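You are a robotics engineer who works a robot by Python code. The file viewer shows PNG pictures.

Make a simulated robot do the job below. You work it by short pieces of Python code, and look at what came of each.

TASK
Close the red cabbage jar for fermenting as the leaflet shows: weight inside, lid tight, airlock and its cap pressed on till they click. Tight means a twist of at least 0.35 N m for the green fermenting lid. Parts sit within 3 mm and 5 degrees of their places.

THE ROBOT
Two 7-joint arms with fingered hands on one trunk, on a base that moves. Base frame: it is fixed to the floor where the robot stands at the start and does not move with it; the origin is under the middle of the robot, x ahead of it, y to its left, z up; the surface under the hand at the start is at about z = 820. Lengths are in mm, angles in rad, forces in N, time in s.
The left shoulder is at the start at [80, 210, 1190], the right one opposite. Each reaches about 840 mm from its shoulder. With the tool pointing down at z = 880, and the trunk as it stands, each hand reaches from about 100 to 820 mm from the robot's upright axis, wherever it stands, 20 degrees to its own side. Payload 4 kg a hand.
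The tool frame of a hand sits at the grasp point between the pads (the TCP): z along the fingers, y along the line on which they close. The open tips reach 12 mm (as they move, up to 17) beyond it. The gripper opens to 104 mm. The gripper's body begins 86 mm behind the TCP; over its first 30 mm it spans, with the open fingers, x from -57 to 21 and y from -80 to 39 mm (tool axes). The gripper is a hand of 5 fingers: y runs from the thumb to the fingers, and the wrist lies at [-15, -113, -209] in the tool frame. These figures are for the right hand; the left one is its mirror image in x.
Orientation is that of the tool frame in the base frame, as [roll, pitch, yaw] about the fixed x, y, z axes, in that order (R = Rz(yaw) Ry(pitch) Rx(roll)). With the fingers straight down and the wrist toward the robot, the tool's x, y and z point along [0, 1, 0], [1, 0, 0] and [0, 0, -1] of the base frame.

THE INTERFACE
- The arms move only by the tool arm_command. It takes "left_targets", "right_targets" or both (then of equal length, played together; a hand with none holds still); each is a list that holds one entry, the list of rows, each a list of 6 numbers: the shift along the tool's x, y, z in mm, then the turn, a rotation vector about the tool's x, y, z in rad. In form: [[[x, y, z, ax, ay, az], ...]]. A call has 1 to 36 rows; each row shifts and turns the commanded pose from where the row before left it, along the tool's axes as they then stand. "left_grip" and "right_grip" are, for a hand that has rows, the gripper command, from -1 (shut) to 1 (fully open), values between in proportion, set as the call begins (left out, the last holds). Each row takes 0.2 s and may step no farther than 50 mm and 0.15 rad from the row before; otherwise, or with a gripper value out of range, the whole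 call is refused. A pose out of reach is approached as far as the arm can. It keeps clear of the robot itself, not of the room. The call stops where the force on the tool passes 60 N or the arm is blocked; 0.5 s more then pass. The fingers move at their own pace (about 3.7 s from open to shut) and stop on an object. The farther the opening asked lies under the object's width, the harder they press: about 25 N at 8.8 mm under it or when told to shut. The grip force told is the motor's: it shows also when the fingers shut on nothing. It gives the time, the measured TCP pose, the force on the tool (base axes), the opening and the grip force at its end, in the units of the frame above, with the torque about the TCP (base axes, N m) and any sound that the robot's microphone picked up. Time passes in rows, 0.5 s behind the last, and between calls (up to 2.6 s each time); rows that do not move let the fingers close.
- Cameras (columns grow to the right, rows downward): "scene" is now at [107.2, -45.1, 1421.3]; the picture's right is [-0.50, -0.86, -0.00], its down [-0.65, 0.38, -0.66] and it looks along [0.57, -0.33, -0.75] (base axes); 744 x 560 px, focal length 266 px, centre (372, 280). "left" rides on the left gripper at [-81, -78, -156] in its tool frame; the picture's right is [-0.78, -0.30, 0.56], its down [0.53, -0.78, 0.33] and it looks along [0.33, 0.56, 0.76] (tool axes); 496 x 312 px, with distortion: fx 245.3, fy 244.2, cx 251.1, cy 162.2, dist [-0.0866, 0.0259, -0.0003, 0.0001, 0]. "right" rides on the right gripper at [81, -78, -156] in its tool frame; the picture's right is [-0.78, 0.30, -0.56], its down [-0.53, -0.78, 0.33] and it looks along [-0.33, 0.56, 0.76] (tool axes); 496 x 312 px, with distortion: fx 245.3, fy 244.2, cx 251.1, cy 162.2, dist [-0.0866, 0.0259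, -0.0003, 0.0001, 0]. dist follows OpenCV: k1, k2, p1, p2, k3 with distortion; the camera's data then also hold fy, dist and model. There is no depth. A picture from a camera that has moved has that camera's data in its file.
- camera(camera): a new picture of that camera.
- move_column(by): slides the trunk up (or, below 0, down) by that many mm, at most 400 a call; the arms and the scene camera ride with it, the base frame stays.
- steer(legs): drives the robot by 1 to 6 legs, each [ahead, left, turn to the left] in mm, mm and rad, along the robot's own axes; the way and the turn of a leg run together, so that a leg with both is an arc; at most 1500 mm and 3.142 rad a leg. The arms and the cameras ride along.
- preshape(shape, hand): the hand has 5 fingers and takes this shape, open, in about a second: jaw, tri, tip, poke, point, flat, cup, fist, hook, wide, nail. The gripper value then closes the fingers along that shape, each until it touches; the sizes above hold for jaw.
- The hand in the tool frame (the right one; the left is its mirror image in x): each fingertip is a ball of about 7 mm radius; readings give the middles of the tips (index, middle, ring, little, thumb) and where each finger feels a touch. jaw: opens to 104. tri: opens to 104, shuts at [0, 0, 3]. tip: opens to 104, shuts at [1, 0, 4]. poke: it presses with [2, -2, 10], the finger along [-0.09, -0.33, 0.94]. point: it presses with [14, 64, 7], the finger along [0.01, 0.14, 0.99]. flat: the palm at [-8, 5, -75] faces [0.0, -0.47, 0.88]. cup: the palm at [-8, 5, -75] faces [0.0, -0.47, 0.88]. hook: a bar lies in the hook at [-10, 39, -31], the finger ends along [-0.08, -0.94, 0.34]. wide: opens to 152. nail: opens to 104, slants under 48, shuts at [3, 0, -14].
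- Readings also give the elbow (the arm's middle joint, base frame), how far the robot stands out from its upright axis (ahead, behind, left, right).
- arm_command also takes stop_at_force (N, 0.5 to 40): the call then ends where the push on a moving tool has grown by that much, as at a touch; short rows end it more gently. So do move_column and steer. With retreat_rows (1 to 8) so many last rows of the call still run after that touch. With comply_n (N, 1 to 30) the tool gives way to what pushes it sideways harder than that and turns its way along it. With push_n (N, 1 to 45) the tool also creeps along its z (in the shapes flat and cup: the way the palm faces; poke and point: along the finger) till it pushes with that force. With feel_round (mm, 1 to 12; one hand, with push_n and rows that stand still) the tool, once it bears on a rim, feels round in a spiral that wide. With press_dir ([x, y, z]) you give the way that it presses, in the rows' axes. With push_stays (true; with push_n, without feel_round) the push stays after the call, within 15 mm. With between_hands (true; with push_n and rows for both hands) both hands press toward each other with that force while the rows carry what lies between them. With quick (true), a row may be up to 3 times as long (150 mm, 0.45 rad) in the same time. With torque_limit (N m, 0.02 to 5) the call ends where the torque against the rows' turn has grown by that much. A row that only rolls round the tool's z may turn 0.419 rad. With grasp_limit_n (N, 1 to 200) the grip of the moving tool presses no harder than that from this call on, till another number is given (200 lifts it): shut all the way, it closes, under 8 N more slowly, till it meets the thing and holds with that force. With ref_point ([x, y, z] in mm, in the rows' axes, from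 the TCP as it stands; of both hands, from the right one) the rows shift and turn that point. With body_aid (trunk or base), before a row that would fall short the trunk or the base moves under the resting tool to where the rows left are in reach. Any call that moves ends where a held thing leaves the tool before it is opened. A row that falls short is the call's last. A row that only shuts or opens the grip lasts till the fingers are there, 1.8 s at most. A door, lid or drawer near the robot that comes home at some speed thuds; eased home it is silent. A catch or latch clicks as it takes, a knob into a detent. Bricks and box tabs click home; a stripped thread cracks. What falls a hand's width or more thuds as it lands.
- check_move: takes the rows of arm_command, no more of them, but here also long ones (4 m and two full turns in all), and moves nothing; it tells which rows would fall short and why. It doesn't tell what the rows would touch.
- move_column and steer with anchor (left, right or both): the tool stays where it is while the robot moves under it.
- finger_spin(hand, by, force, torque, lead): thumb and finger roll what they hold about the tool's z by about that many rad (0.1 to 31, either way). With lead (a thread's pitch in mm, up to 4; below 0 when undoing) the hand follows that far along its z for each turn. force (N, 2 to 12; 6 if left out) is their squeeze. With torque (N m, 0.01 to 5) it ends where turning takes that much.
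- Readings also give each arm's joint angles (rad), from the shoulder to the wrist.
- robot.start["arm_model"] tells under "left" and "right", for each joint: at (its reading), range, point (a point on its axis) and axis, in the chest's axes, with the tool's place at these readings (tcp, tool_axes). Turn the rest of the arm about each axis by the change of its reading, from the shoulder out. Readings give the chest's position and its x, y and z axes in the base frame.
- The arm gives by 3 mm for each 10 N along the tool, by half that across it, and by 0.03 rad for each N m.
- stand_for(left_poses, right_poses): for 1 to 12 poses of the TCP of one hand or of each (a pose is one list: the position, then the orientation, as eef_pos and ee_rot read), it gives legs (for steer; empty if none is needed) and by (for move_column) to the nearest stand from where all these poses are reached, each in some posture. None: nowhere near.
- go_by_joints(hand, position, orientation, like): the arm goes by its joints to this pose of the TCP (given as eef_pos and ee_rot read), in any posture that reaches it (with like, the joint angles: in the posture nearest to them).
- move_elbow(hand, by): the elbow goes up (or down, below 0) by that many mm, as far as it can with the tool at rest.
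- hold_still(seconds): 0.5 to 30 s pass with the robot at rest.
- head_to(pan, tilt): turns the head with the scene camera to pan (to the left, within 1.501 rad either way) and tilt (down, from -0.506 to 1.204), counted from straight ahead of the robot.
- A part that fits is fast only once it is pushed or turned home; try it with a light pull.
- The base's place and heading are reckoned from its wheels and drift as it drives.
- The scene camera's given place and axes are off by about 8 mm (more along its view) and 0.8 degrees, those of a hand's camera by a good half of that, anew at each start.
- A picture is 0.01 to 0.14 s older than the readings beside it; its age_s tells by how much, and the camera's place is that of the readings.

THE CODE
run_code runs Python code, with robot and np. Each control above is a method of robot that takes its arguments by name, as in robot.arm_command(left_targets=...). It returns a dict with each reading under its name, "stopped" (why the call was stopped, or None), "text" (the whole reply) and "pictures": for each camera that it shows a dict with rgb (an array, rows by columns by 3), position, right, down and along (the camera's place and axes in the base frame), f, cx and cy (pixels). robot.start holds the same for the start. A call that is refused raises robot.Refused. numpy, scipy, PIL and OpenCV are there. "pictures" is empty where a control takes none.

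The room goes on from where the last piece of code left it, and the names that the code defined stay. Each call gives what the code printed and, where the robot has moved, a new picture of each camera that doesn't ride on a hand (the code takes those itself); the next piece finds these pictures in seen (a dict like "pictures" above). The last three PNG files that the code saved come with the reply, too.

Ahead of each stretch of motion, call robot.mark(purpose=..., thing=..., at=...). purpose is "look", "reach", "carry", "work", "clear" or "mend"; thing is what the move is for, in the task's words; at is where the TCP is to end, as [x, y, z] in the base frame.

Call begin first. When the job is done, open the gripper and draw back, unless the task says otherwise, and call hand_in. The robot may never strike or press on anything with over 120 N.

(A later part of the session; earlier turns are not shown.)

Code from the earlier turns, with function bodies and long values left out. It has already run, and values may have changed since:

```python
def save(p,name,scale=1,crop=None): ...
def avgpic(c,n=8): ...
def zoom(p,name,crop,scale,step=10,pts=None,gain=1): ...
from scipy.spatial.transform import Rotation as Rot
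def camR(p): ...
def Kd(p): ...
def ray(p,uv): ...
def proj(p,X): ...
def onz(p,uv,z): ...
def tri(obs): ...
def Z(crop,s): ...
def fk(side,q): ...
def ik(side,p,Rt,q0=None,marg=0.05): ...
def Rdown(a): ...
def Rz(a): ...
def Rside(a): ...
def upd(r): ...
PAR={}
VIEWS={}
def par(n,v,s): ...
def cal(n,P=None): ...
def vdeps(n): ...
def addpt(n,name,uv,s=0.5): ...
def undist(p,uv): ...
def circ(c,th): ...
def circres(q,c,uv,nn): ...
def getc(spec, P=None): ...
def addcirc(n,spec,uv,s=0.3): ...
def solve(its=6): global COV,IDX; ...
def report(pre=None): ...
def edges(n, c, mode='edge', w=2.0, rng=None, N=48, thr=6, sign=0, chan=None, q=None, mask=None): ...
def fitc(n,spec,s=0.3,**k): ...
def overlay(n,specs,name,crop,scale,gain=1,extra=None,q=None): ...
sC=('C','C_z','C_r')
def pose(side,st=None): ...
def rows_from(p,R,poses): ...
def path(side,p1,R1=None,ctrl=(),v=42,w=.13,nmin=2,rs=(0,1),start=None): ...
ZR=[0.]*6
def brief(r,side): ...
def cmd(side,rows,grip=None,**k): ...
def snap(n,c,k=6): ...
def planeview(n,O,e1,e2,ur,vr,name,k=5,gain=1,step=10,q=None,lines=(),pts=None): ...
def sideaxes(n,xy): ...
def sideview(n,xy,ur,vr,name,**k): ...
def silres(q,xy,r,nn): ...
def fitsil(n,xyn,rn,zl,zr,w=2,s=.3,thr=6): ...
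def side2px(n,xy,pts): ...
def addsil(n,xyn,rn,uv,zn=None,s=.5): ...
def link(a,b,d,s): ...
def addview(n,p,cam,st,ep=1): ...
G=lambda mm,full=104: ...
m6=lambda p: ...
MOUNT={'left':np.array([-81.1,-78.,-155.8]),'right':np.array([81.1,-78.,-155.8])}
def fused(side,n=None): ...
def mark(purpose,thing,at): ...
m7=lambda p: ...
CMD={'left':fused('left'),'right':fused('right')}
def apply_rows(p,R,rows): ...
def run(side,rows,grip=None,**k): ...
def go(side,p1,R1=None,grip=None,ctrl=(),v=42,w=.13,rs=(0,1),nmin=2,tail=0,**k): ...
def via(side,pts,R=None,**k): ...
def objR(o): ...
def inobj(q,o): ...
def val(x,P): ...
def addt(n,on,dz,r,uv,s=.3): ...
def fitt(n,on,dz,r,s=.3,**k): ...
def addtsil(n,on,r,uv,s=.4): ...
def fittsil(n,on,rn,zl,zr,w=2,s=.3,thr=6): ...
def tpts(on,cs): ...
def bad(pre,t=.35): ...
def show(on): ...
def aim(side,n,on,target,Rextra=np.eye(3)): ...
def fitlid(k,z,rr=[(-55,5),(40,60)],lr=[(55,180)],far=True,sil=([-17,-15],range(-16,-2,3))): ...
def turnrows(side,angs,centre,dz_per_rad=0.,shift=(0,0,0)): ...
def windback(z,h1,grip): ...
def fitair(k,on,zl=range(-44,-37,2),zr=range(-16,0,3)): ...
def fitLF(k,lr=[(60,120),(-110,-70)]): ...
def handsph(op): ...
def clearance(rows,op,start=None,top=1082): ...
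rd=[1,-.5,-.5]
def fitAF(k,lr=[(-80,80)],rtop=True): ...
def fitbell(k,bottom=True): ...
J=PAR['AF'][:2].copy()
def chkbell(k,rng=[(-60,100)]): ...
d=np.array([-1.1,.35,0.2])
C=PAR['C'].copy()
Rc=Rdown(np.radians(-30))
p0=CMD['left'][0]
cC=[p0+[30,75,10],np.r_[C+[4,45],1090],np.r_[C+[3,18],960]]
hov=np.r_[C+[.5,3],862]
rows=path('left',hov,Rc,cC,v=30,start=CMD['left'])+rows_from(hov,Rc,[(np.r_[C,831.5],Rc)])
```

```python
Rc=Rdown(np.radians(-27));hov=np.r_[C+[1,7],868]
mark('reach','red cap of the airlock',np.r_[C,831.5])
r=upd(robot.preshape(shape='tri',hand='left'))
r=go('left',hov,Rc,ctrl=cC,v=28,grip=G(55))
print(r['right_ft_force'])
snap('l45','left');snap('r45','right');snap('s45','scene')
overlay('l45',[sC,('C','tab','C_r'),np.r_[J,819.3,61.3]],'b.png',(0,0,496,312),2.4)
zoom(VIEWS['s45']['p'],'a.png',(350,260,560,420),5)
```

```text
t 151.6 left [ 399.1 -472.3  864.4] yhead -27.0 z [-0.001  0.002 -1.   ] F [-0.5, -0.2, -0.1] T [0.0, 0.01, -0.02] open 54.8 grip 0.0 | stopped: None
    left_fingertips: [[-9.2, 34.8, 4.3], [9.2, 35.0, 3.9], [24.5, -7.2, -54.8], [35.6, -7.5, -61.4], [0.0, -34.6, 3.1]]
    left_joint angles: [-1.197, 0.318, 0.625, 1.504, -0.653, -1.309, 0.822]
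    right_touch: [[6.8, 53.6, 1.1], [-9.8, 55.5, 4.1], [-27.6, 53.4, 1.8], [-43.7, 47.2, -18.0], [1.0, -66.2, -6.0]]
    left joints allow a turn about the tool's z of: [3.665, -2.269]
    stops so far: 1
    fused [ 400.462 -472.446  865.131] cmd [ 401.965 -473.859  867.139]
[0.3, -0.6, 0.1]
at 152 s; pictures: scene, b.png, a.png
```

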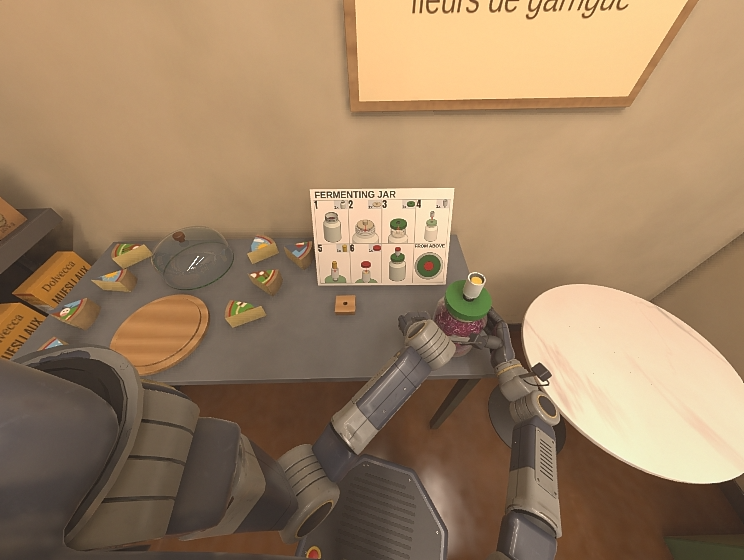

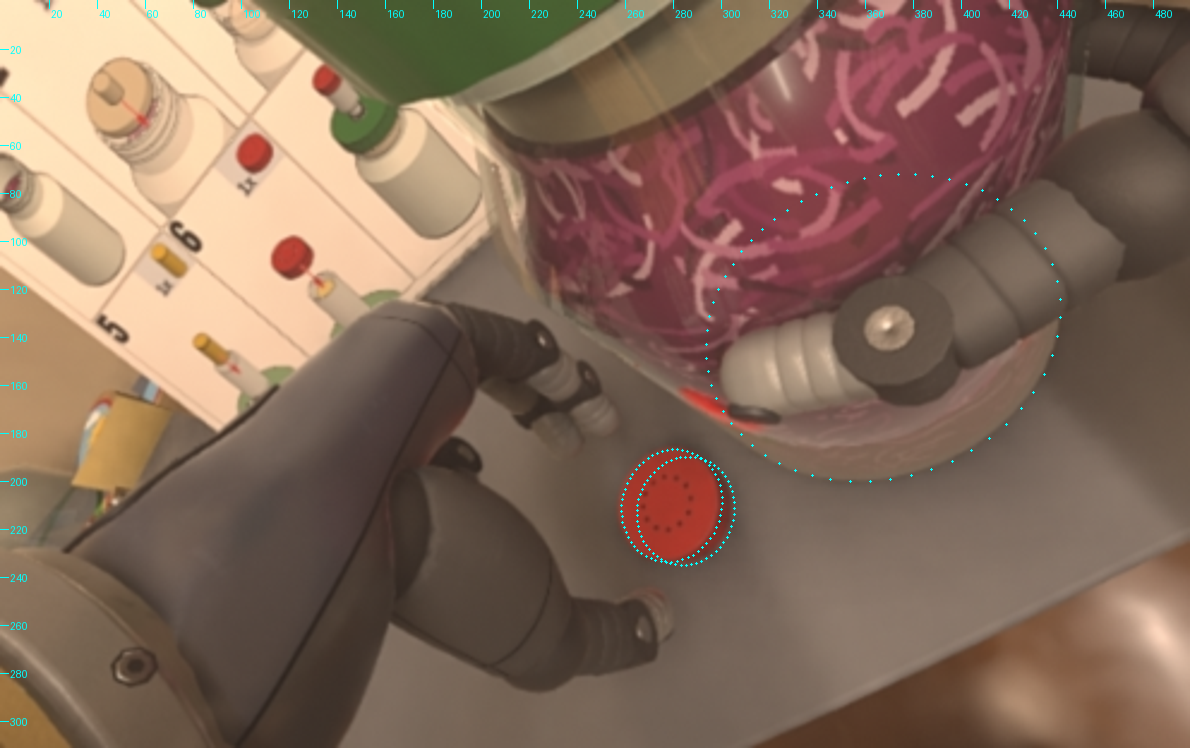

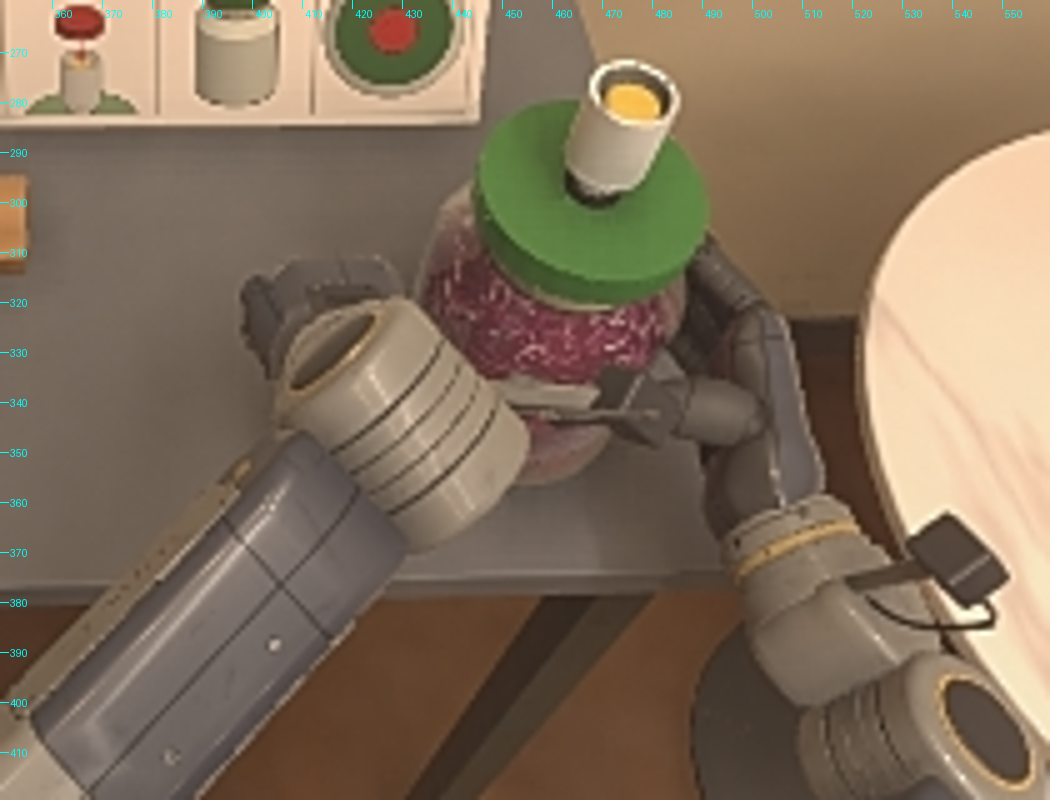

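```python
fitc('l45',sC,w=2,chan=[1,0,0],sign=1);fitc('l45',('C','tab','C_r'),w=2,rng=[(-50,50)],chan=[0,1,1],sign=-1);solve(3);report(('C','tab'))
C=PAR['C'].copy();pf,Rf=fused('left');CMD['left']=(.85*pf+.15*CMD['left'][0],Rot.from_matrix([Rf,CMD['left'][1]]).mean().as_matrix())
p0=CMD['left'][0]
pts=[np.r_[p0[:2]+(C-p0[:2])*f,z] for f,z in((.45,858),(.85,851),(1,843),(1,837),(1,834),(1,832.5),(1,831.5))]
r=via('left',pts,Rc,stop_at_force=3);print(r['right_ft_force'])
snap('l46','left')
overlay('l46',[sC,('C','tab','C_r')],'b.png',(200,150,320,280),7)
```

```text
tab [818.7] +- [0.5]
C [401.7, -481.3] +- [0.4, 0.3]
C_z [830.4] +- [0.5]
C_r [21.0] +- [0.1]
t 153.9 left [ 403.7 -481.2  833.8] yhead -27.0 z [-0.001  0.002 -1.   ] F [0.0, -0.2, 0.2] T [-0.01, 0.03, -0.01] open 54.8 grip 0.0 | stopped: None
    left_fingertips: [[-9.2, 34.8, 4.3], [9.2, 35.0, 3.9], [24.5, -7.2, -54.8], [35.6, -7.5, -61.4], [0.0, -34.6, 3.1]]
    left_joint angles: [-1.169, 0.328, 0.621, 1.382, -0.67, -1.21, 0.874]
    right_touch: [[6.9, 53.7, 1.7], [-9.4, 54.5, 4.2], [-27.2, 54.0, 2.6], [-43.0, 47.1, -18.3], [1.7, -65.6, -4.9]]
    left joints allow a turn about the tool's z of: [3.142, -1.92]
    stops so far: 1
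    fused [ 404.204 -480.982  833.441] cmd [ 402.485 -481.216  832.082]
[0.5, -1.8, -0.1]
at 154 s; pictures: scene, b.png
```

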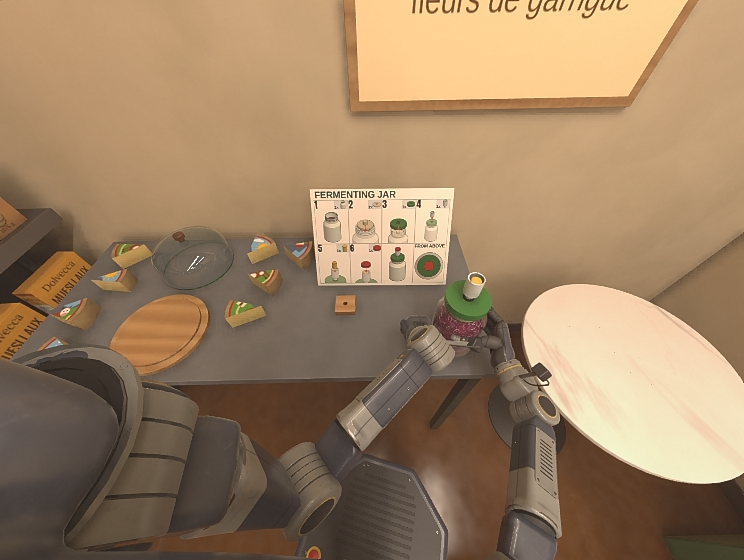

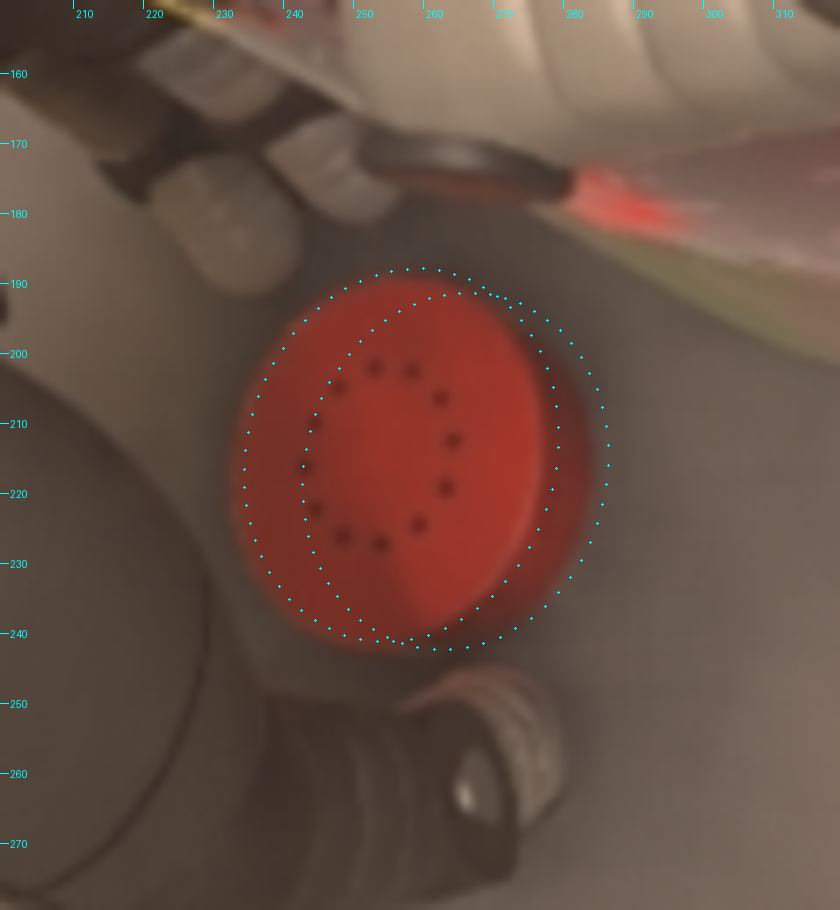

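```python
for it in range(2):
    fitc('l46',sC,w=3.5,chan=[1,0,0],sign=1,thr=4);fitc('l46',('C','tab','C_r'),w=3.5,rng=[(-50,50)],chan=rd,sign=1,thr=3);solve(3)
q=cal('l46');v=VIEWS['l46'];dpos=camR(v['p'])@PAR['v_l46'][:3];pf,Rf=fused('left');print(dpos,PAR['C'],PAR['C_z'])
pc=v['p']['position']+dpos-Rf@MOUNT['left'];print(pc,Rf.T@(np.r_[PAR['C'],PAR['C_z']]-pc))
d=np.r_[PAR['C']+Rc[:2,1]*.8-pc[:2],0];print(d)
p0=CMD['left'][0]
r=via('left',[p0+d*.8+[0,0,-.8],p0+d*.8+[0,0,-1.6],p0+d*.8+[0,0,-2.4]]+[p0+d*.8+[0,0,-2.4]]*2,stop_at_force=3)
```

```text
[-0.659 -1.162 -0.199] [ 401.854 -480.996] [830.654]
[ 403.757 -482.054  833.086] [ 0.075 -2.174  2.434]
[-1.19   0.695  0.   ]
t 155.1 left [ 403.4 -479.8  831.5] yhead -27.0 z [-0.001  0.002 -1.   ] F [1.2, 0.1, -0.7] T [0.0, -0.01, -0.02] open 54.8 grip 0.1 | stopped: None
    left_mean force: [-0.12, -0.25, 0.35]
    left_fingertips: [[-9.2, 34.8, 4.3], [9.2, 35.0, 3.9], [24.5, -7.2, -54.8], [35.6, -7.5, -61.4], [0.0, -34.6, 3.1]]
    left_joint angles: [-1.173, 0.323, 0.62, 1.382, -0.67, -1.21, 0.88]
    right_mean force: [0.23, -0.93, -0.01]
    right_touch: [[7.3, 53.7, 1.9], [-10.5, 55.4, 4.8], [-26.8, 54.5, 2.1], [-42.8, 46.9, -17.8], [1.3, -65.4, -4.9]]
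    left joints allow a turn about the tool's z of: [3.142, -1.92]
    stops so far: 1
    fused [ 402.465 -480.756  832.066] cmd [ 401.813 -480.689  830.397]
at 155 s; pictures: scene
```

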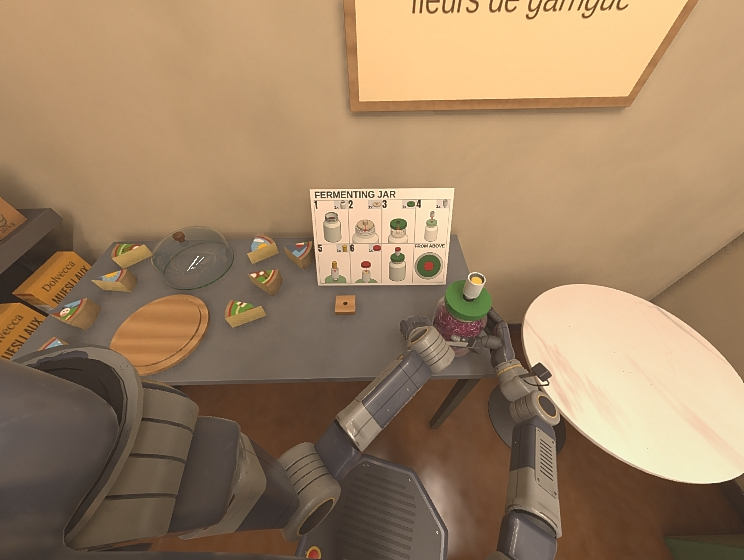

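```python
r=run('left',[[0,0,1.0,0,0,0]]+[ZR]*6,grip=-1,grasp_limit_n=10)
snap('l47','left')
overlay('l47',[sC,('C','tab','C_r')],'b.png',(200,150,320,280),7,gain=1.3)
```

```text
t 157.9 left [ 403.1 -479.6  831.4] yhead -27.0 z [-0.    -0.001 -1.   ] F [-0.6, 0.4, 2.9] T [-0.06, 0.04, -0.04] open 34.6 grip 9.8 | stopped: None
    left_mean force: [-0.39, 0.87, 3.24]
    left_fingertips: [[-9.9, 21.5, 4.4], [8.5, 21.5, 4.3], [24.6, -5.0, -65.3], [37.5, -7.1, -70.3], [-0.3, -28.5, 3.0]]
    left_touch: [[-7.8, 19.9, 5.9], [6.1, 17.7, 2.5], -, -, [0.0, -23.2, 3.7]]
    left_joint angles: [-1.175, 0.321, 0.62, 1.382, -0.668, -1.208, 0.881]
    right_mean force: [0.47, -1.54, 0.28]
    right_touch: [[7.0, 54.2, 1.9], [-10.7, 55.7, 4.8], [-27.6, 54.1, 2.0], [-43.3, 47.1, -18.7], [1.2, -66.2, -5.2]]
    left joints allow a turn about the tool's z of: [3.142, -1.92]
    stops so far: 1
    fused [ 403.296 -481.632  830.565] cmd [ 402.258 -480.971  829.748]
at 158 s; pictures: scene, b.png
```

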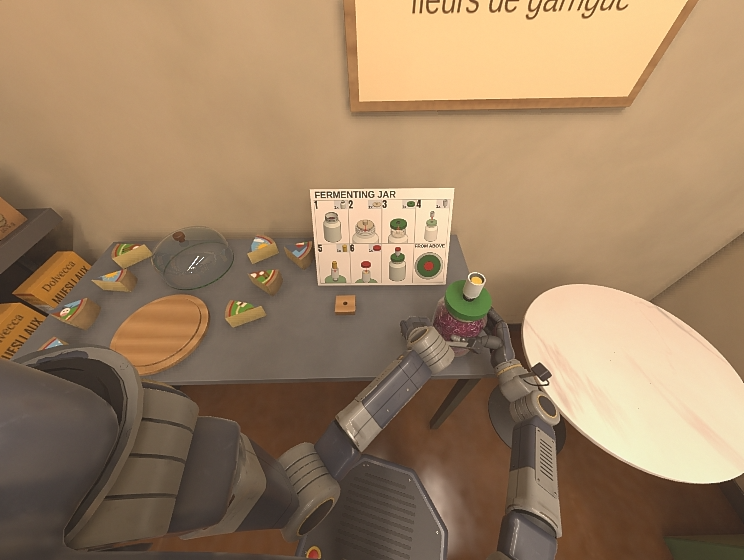

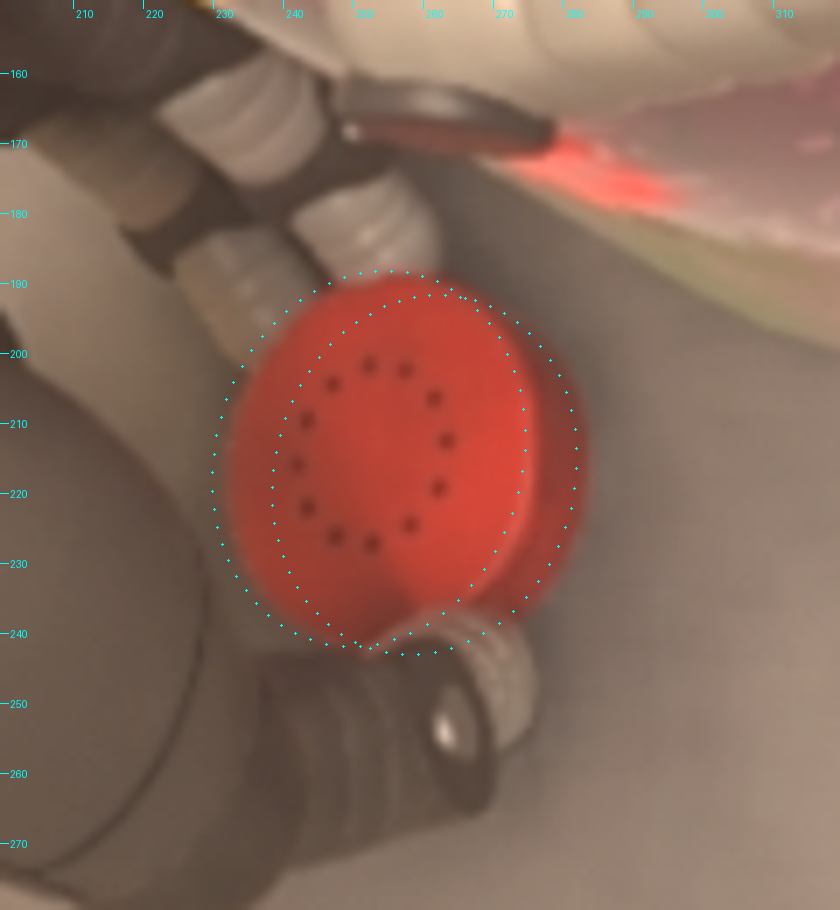

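```python
J=PAR['AF'][:2].copy();p0,R0=CMD['left'];Rj=Rdown(np.radians(-85));tg=np.r_[J,1103]-Rj@[0,-2.3,0]
p1=p0+[0,1.5,12]
rows=rows_from(p0,R0,[(p0+[0,.3,4],R0),(p1,R0)])+path('left',tg,Rj,[p1+[3,25,140],np.r_[C+[5,45],1120],np.r_[C+[0,0],1190],np.r_[J+[0,6],1150]],v=28,rs=(.45,.97),start=(p1,R0))
cl=clearance(rows,40);print(cl[:,3:].min(0),len(rows));c=robot.check_move(left_targets=[rows])['text'];print(c[:40])
if c.startswith('every') and cl[:,3:].min()>5:
    mark('carry','red cap of the airlock',np.r_[J,1082])
    r=run('left',rows)
    snap('l48','left');snap('r48','right');snap('s48','scene')
    overlay('l48',[],'b.png',(200,160,330,270),8,extra=tpts('AF',[(0,'A_ro'),('A_h','A_ro')]))
    sideview('r48',J,(-45,45),(1030,1125),'a.png',k=10)
else: print(cl)
```

```text
[ 9. 19. 10. 27.] 19
every row is in reach
left fingertips at
t 162.1 left [ 387.2 -581.  1102. ] yhead -85.4 z [ 0.001  0.001 -1.   ] F [-0.6, 0.1, 0.6] T [-0.02, 0.02, 0.02] open 34.3 grip 10.3 | stopped: None
    left_fingertips: [[-9.2, 22.9, 4.7], [9.2, 23.1, 3.6], [24.6, -5.0, -65.3], [37.5, -7.1, -70.3], [-0.3, -26.7, 3.3]]
    left_touch: [[-6.9, 18.0, 3.9], [6.6, 17.9, 3.8], -, -, [0.2, -22.3, 2.7]]
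    left_joint angles: [-0.871, 0.99, 0.543, 1.419, -0.225, -1.684, -0.473]
    right_touch: [[7.1, 53.7, 1.7], [-10.1, 54.9, 4.7], [-26.1, 53.5, 1.9], [-42.2, 46.6, -18.1], [0.6, -65.9, -4.5]]
    left joints allow a turn about the tool's z of: [1.745, -2.269]
    stops so far: 1
    fused [ 387.43  -581.316 1101.31 ] cmd [ 386.851 -580.454 1102.493]
r48 right [ 0.041 -0.999  0.   ] fwd [0.999 0.041 0.   ] D 188.3 cam [ 198.257 -585.487 1008.844]
at 162 s; pictures: scene, b.png, a.png
```

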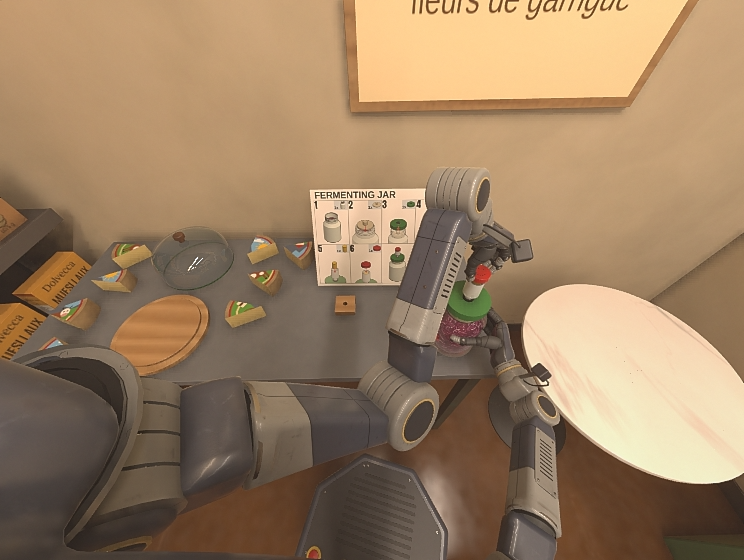

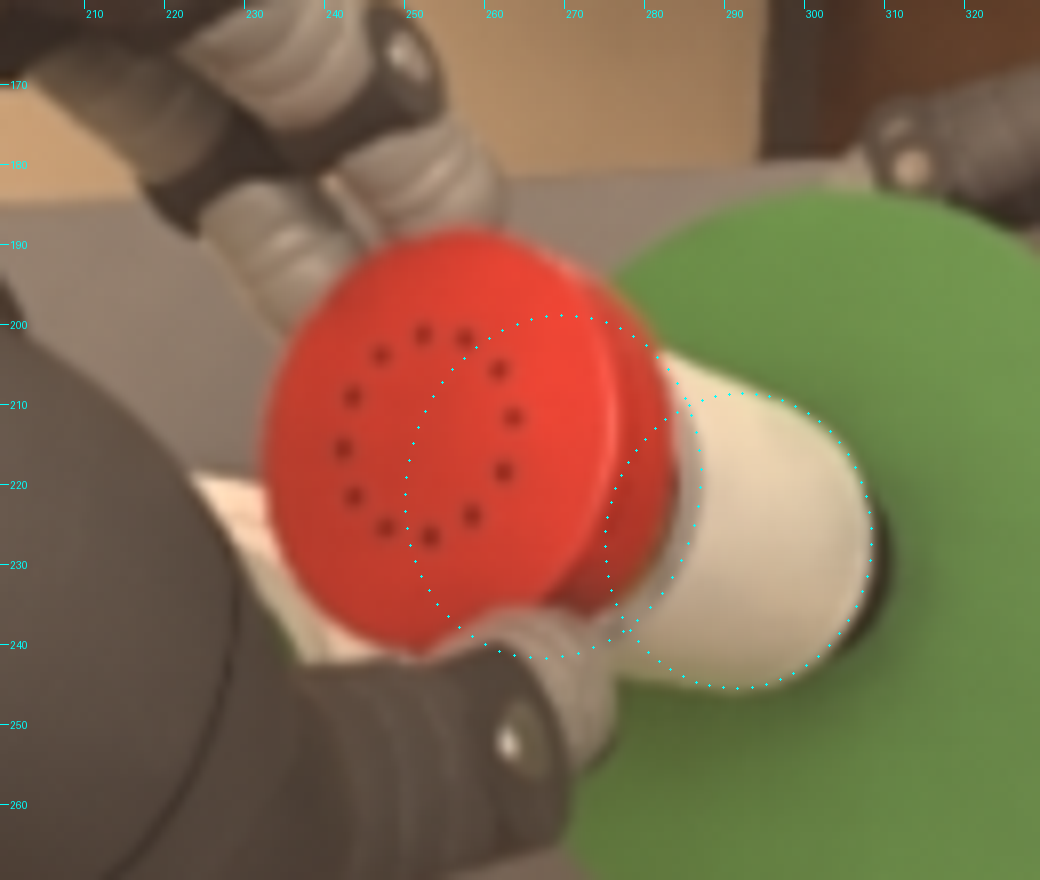

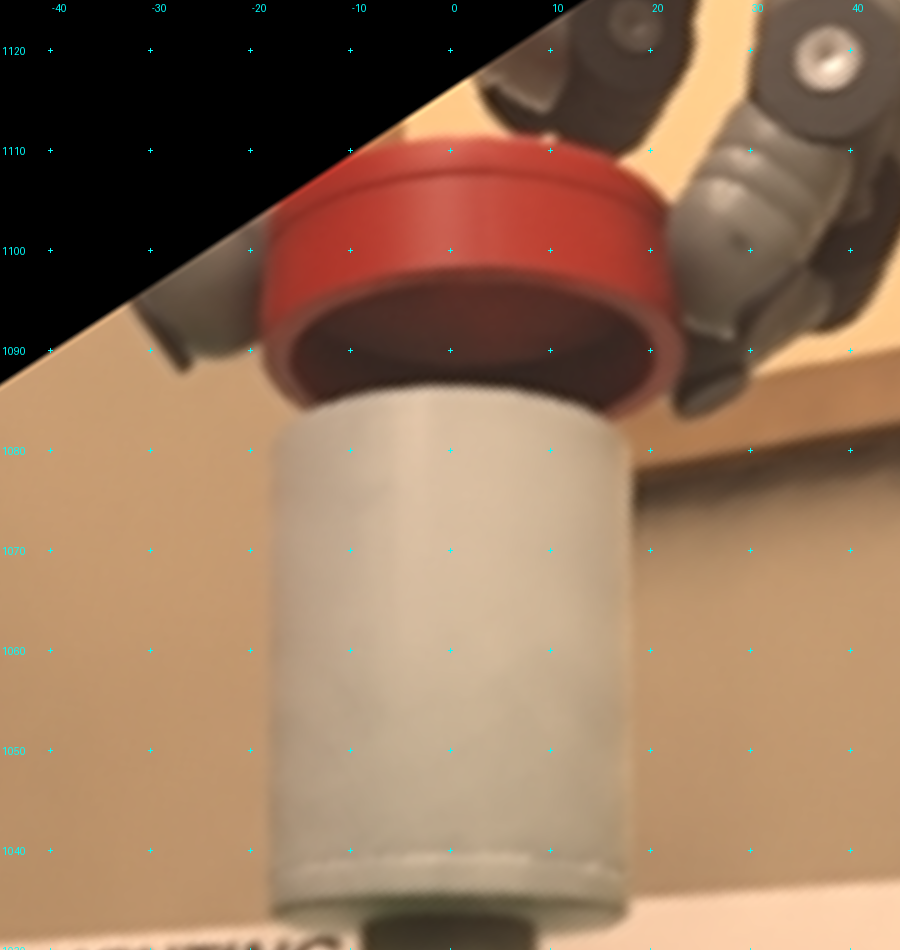

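```python
par('C_h',[-11.8],.5);par('C_ri',[18.4],.5)
def fitcap(k,gap=True):
    p,R=fused('left','l'+k);on='C'+k;par(on,[*(p+R@[0,-1.5,.5]),0,0],[3,3,2,.05,.05])
    for it in range(3):
        w=3 if it==0 else 1.5
        fitt('l'+k,on,0,'C_r',chan=rd,sign=1,rng=[(95,255)],w=w);fitt('l'+k,on,'C_h','C_r',chan=rd,sign=1,rng=[(-55,75)],w=w)
        fittsil('r'+k,on,'C_r',[-11,-10,-9],[-11,-10.5],w=w)
        fitt('r'+k,on,0,'C_r',chan=rd,sign=1,rng=[(-45,50)],w=w)
        if gap:
            fitt('r'+k,on,'C_h','C_ri',sign=-1,rng=[(-115,115)],w=min(w,2))
        solve(3)
    show(on);bad(k);b=PAR[on][:3]+objR(PAR[on])@[0,0,PAR['C_h'][0]];print('TCP',p,'bottom',b,'rel',b-PAR['AF'][:3],PAR['C_ri'],PAR['C_r'],PAR['C_h'],PAR['A_ro'])
fitLF('48');fitAF('48',lr=None);fitcap('48')
cs=[(0,'C_r'),('C_h','C_r'),('C_h','C_ri')]
overlay('l48',[],'b.png',(200,160,330,270),8,extra=np.vstack([tpts('C48',cs[:2]),tpts('AF',[('A_h','A_ro')])]))
overlay('r48',[],'a.png',(0,20,110,130),9,extra=np.vstack([tpts('C48',cs),tpts('AF',[(0,'A_ro')])]))
```

```text
AF [ 386.4 -577.8 1078.9] tilt deg [ 0.07 -0.05] +- [0.225 0.218 0.374 0.001 0.002]
C48 [ 386.7 -579.9 1100.1] tilt deg [-0.49  0.82] +- [0.267 0.238 0.389 0.005 0.009]
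[(('r48', 'AF', 'sil', 'A_ro'), 0.47), (('r48', 'AF', 'A_h', 'A_ro'), 0.41)]
TCP [ 387.433 -581.31  1101.309] bottom [ 386.568 -579.995 1088.288] rel [ 0.124 -2.201  9.373] [18.174] [20.882] [-11.786] [18.026]
at 162 s; pictures: b.png, a.png
```

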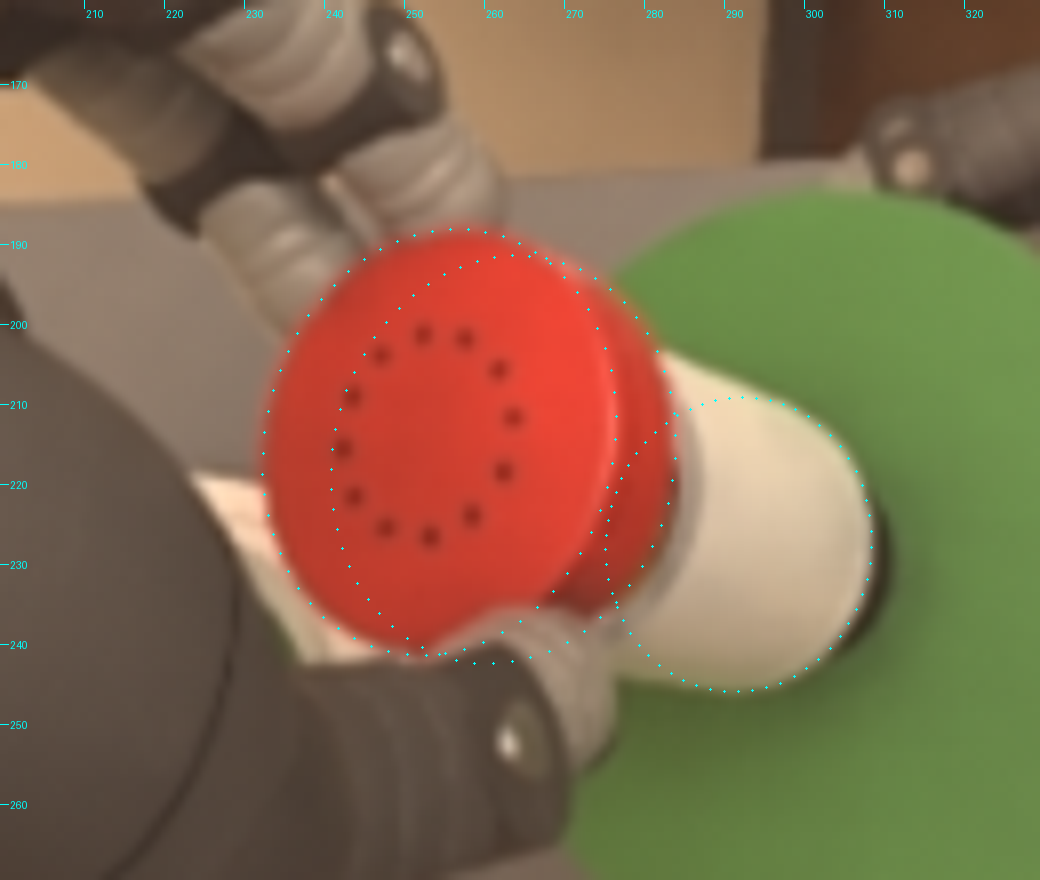

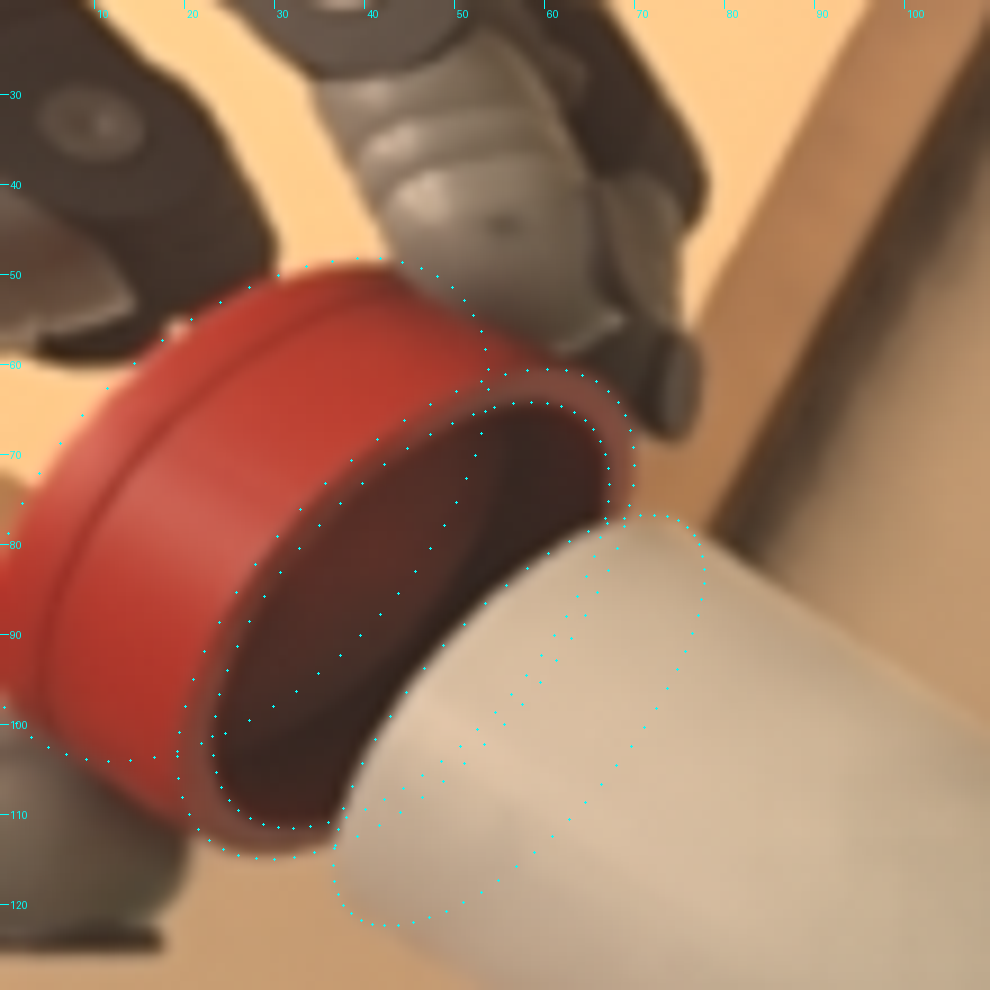

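```python
p0,R0=CMD['left'];o=PAR['C48'];Q=Rot.from_rotvec([-o[3],-.7*o[4],0]).as_matrix()
d=np.r_[PAR['AF'][:2]-o[:2],-7.2]
r=go('left',p0+d,Q@R0,v=3.5,w=.02)
snap('l49','left',10);snap('r49','right',10)
fitLF('49');fitAF('49',lr=None,rtop=False);fitcap('49',gap=False)
sideview('r49',J,(-35,35),(1055,1115),'a.png',k=14,step=5)
```

```text
t 163.1 left [ 386.4 -579.4 1096.4] yhead -85.4 z [ 0.003  0.006 -1.   ] F [-0.3, 0.8, -0.5] T [-0.02, 0.0, 0.04] open 34.3 grip 9.7 | stopped: None
    left_fingertips: [[-9.2, 22.9, 4.7], [9.2, 23.1, 3.6], [24.6, -5.0, -65.3], [37.5, -7.1, -70.3], [-0.3, -26.7, 3.3]]
    left_touch: [[-7.4, 17.7, 4.2], [7.0, 18.5, 2.6], -, -, [0.2, -22.3, 2.9]]
    left_joint angles: [-0.876, 0.974, 0.541, 1.429, -0.227, -1.684, -0.469]
    right_touch: [[7.4, 54.2, 2.1], [-10.3, 54.8, 4.6], [-27.0, 54.0, 1.9], [-42.6, 47.3, -18.2], [0.8, -66.1, -5.6]]
    left joints allow a turn about the tool's z of: [1.745, -2.269]
    stops so far: 1
    fused [ 386.265 -578.964 1096.238] cmd [ 386.47  -578.537 1095.576]
AF [ 386.5 -577.8 1078.9] tilt deg [ 0.08 -0.04] +- [0.22  0.214 0.367 0.001 0.002]
C49 [ 385.4 -577.3 1094.4] tilt deg [-0.01  1.35] +- [0.274 0.246 0.394 0.008 0.011]
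[(('r49', 'AF', 'A_h', 'A_ro'), 0.4)]
TCP [ 386.263 -578.972 1096.24 ] bottom [ 385.132 -577.327 1082.661] rel [-1.366  0.475  3.693] [18.159] [20.875] [-11.743] [18.032]
r49 right [ 0.041 -0.999  0.   ] fwd [0.999 0.041 0.   ] D 188.1 cam [ 198.44  -585.465 1008.909]
at 163 s; pictures: scene, a.png
```

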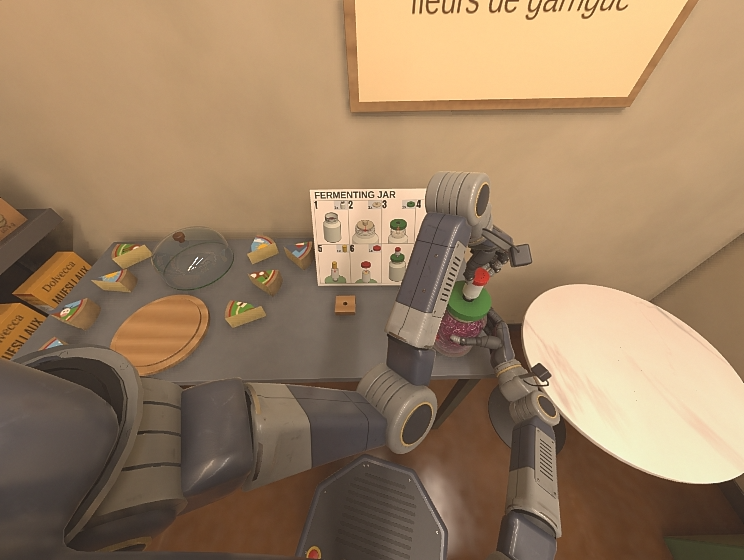

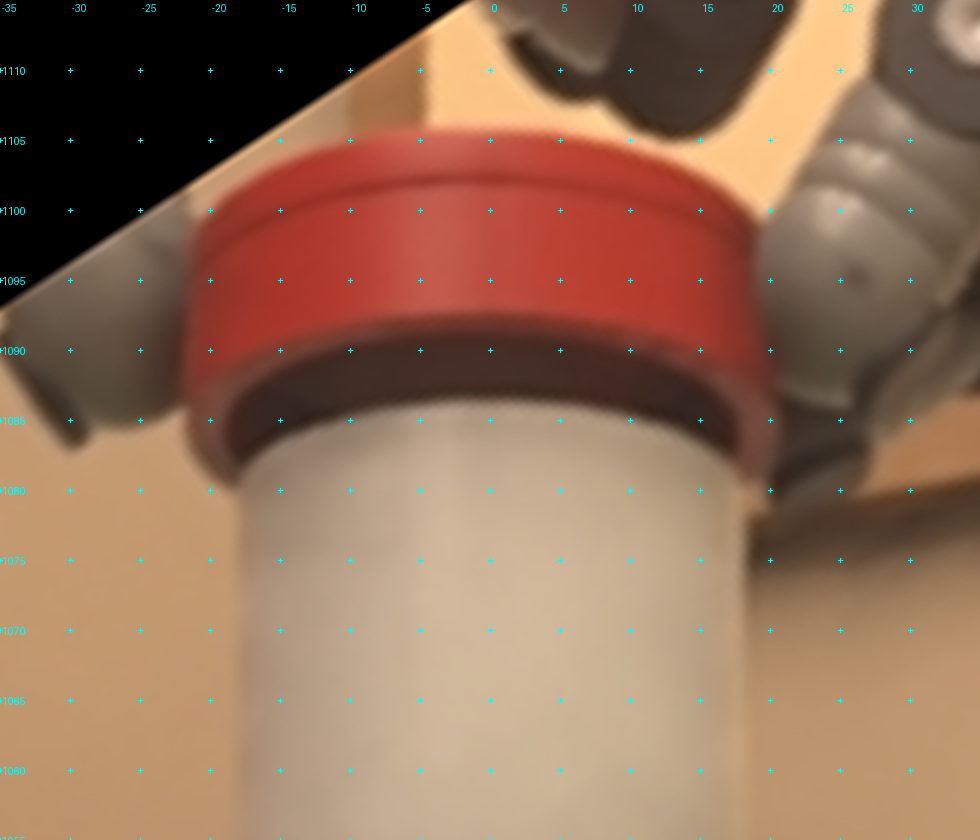

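```python
p0,R0=CMD['left']
r=via('left',[p0+[.7,-.3,-1.3],p0+[1.15,-.5,-2.5]])
snap('l50','left',10);snap('r50','right',10)
fitLF('50');fitAF('50',lr=None,rtop=False);fitcap('50',gap=False)
fitt('r50','C50','C_h','C_ri',sign=-1,rng=[(-70,70)],w=1.5);solve(3);o=PAR['C50'];show('C50');print(o[:3]+objR(o)@[0,0,-11.8]-PAR['AF'][:3])
sideview('r50',J,(-35,35),(1055,1115),'a.png',k=14,step=5)
```

```text
t 163.8 left [ 387.7 -579.3 1093.1] yhead -85.4 z [ 0.002  0.008 -1.   ] F [0.3, 0.6, 0.2] T [-0.02, 0.01, 0.01] open 34.3 grip 9.6 | stopped: None
    left_fingertips: [[-9.2, 22.9, 4.7], [9.2, 23.1, 3.6], [24.6, -5.0, -65.3], [37.5, -7.1, -70.3], [-0.3, -26.7, 3.3]]
    left_touch: [[-6.9, 17.8, 3.8], [6.3, 17.8, 3.6], -, -, [-0.3, -22.9, 3.2]]
    left_joint angles: [-0.874, 0.97, 0.543, 1.424, -0.225, -1.679, -0.473]
    right_touch: [[6.7, 53.5, 2.1], [-9.4, 55.0, 4.9], [-27.4, 54.2, 2.4], [-42.5, 46.8, -17.5], [1.2, -66.0, -4.4]]
    left joints allow a turn about the tool's z of: [1.745, -2.269]
    stops so far: 1
    fused [ 387.137 -579.797 1092.967] cmd [ 387.475 -579.265 1093.044]
AF [ 386.5 -577.8 1078.9] tilt deg [ 0.09 -0.03] +- [0.216 0.211 0.361 0.001 0.002]
C50 [ 386.7 -577.8 1092.1] tilt deg [-0.08  1.61] +- [0.269 0.243 0.388 0.008 0.011]
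[(('r50', 'AF', 'A_h', 'A_ro'), 0.42)]
TCP [ 387.136 -579.796 1092.966] bottom [ 386.351 -577.853 1080.421] rel [-0.161 -0.029  1.468] [18.146] [20.871] [-11.707] [18.038]
C50 [ 386.6 -577.9 1092.2] tilt deg [0.17 1.35] +- [0.265 0.237 0.385 0.005 0.01 ]
[-0.165 -0.016  1.415]
r50 right [ 0.041 -0.999  0.   ] fwd [0.999 0.041 0.   ] D 188.1 cam [ 198.487 -585.517 1008.879]
at 164 s; pictures: scene, a.png
```

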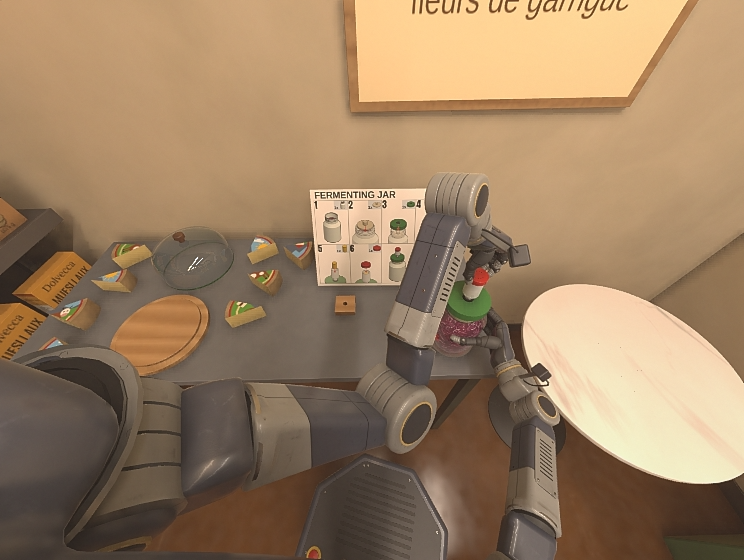

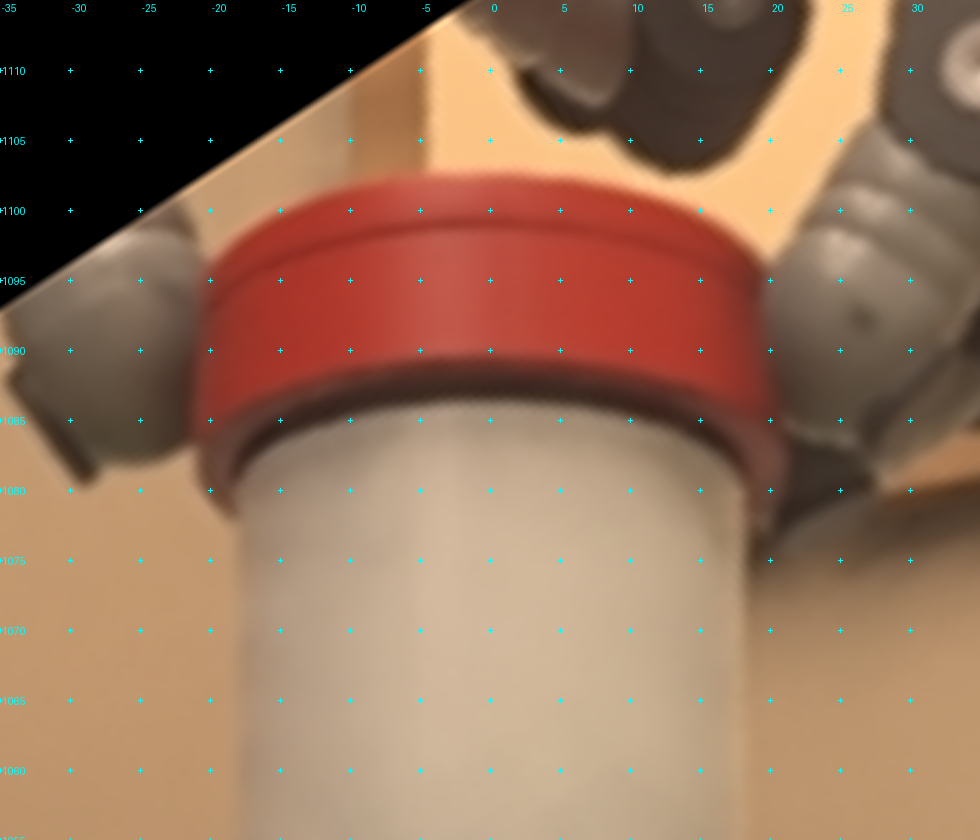

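```python
p0,R0=CMD['left'];mark('work','red cap of the airlock',p0+[0,0,-10.5])
r=via('left',[p0+[0,0,-d] for d in np.arange(1.25,13.8,1.25)],stop_at_force=7)
snap('l51','left',10);snap('r51','right',10)
fitLF('51');fitAF('51',lr=None,rtop=False);fitcap('51',gap=False)
sideview('r51',J,(-35,35),(1045,1110),'a.png',k=14,step=5)
zoom(VIEWS['l51']['p'],'b.png',(200,160,330,270),8)
```

```text
t 166.3 left [ 386.5 -580.  1083.1] yhead -85.3 z [ 0.008  0.006 -1.   ] F [-0.3, 1.5, 5.9] T [-0.01, 0.01, 0.01] open 34.6 grip 10.2 | stopped: None
    left_fingertips: [[-9.2, 22.9, 4.7], [9.1, 21.5, 4.4], [24.6, -5.0, -65.3], [37.5, -7.1, -70.3], [-1.0, -26.7, 3.3]]
    left_touch: [[-6.3, 18.0, 4.1], [6.3, 18.3, 2.9], -, -, [-0.7, -21.6, 1.5]]
    left_joint angles: [-0.878, 0.946, 0.545, 1.422, -0.216, -1.651, -0.471]
    right_touch: [[7.2, 54.6, 2.0], [-10.9, 54.5, 4.9], [-26.5, 54.3, 1.9], [-43.8, 47.1, -18.2], [0.8, -66.1, -5.1]]
    left joints allow a turn about the tool's z of: [1.745, -2.269]
    stops so far: 1
    fused [ 386.492 -580.319 1083.49 ] cmd [ 387.18  -579.581 1080.553]
AF [ 386.5 -577.8 1078.9] tilt deg [0.09 0.04] +- [0.213 0.208 0.355 0.001 0.002]
C51 [ 386.3 -578.3 1083.5] tilt deg [0.28 1.14] +- [0.264 0.241 0.383 0.007 0.011]
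[(('r51', 'AF', 'sil', 'A_ro'), 0.58), (('r51', 'AF', 'A_h', 'A_ro'), 0.4)]
TCP [ 386.495 -580.314 1083.489] bottom [ 386.067 -578.2   1071.752] rel [-0.472 -0.373 -7.163] [18.159] [20.863] [-11.711] [18.049]
r51 right [ 0.041 -0.999  0.   ] fwd [0.999 0.041 0.   ] D 188.2 cam [ 198.372 -585.454 1008.901]
at 166 s; pictures: scene, a.png, b.png
```

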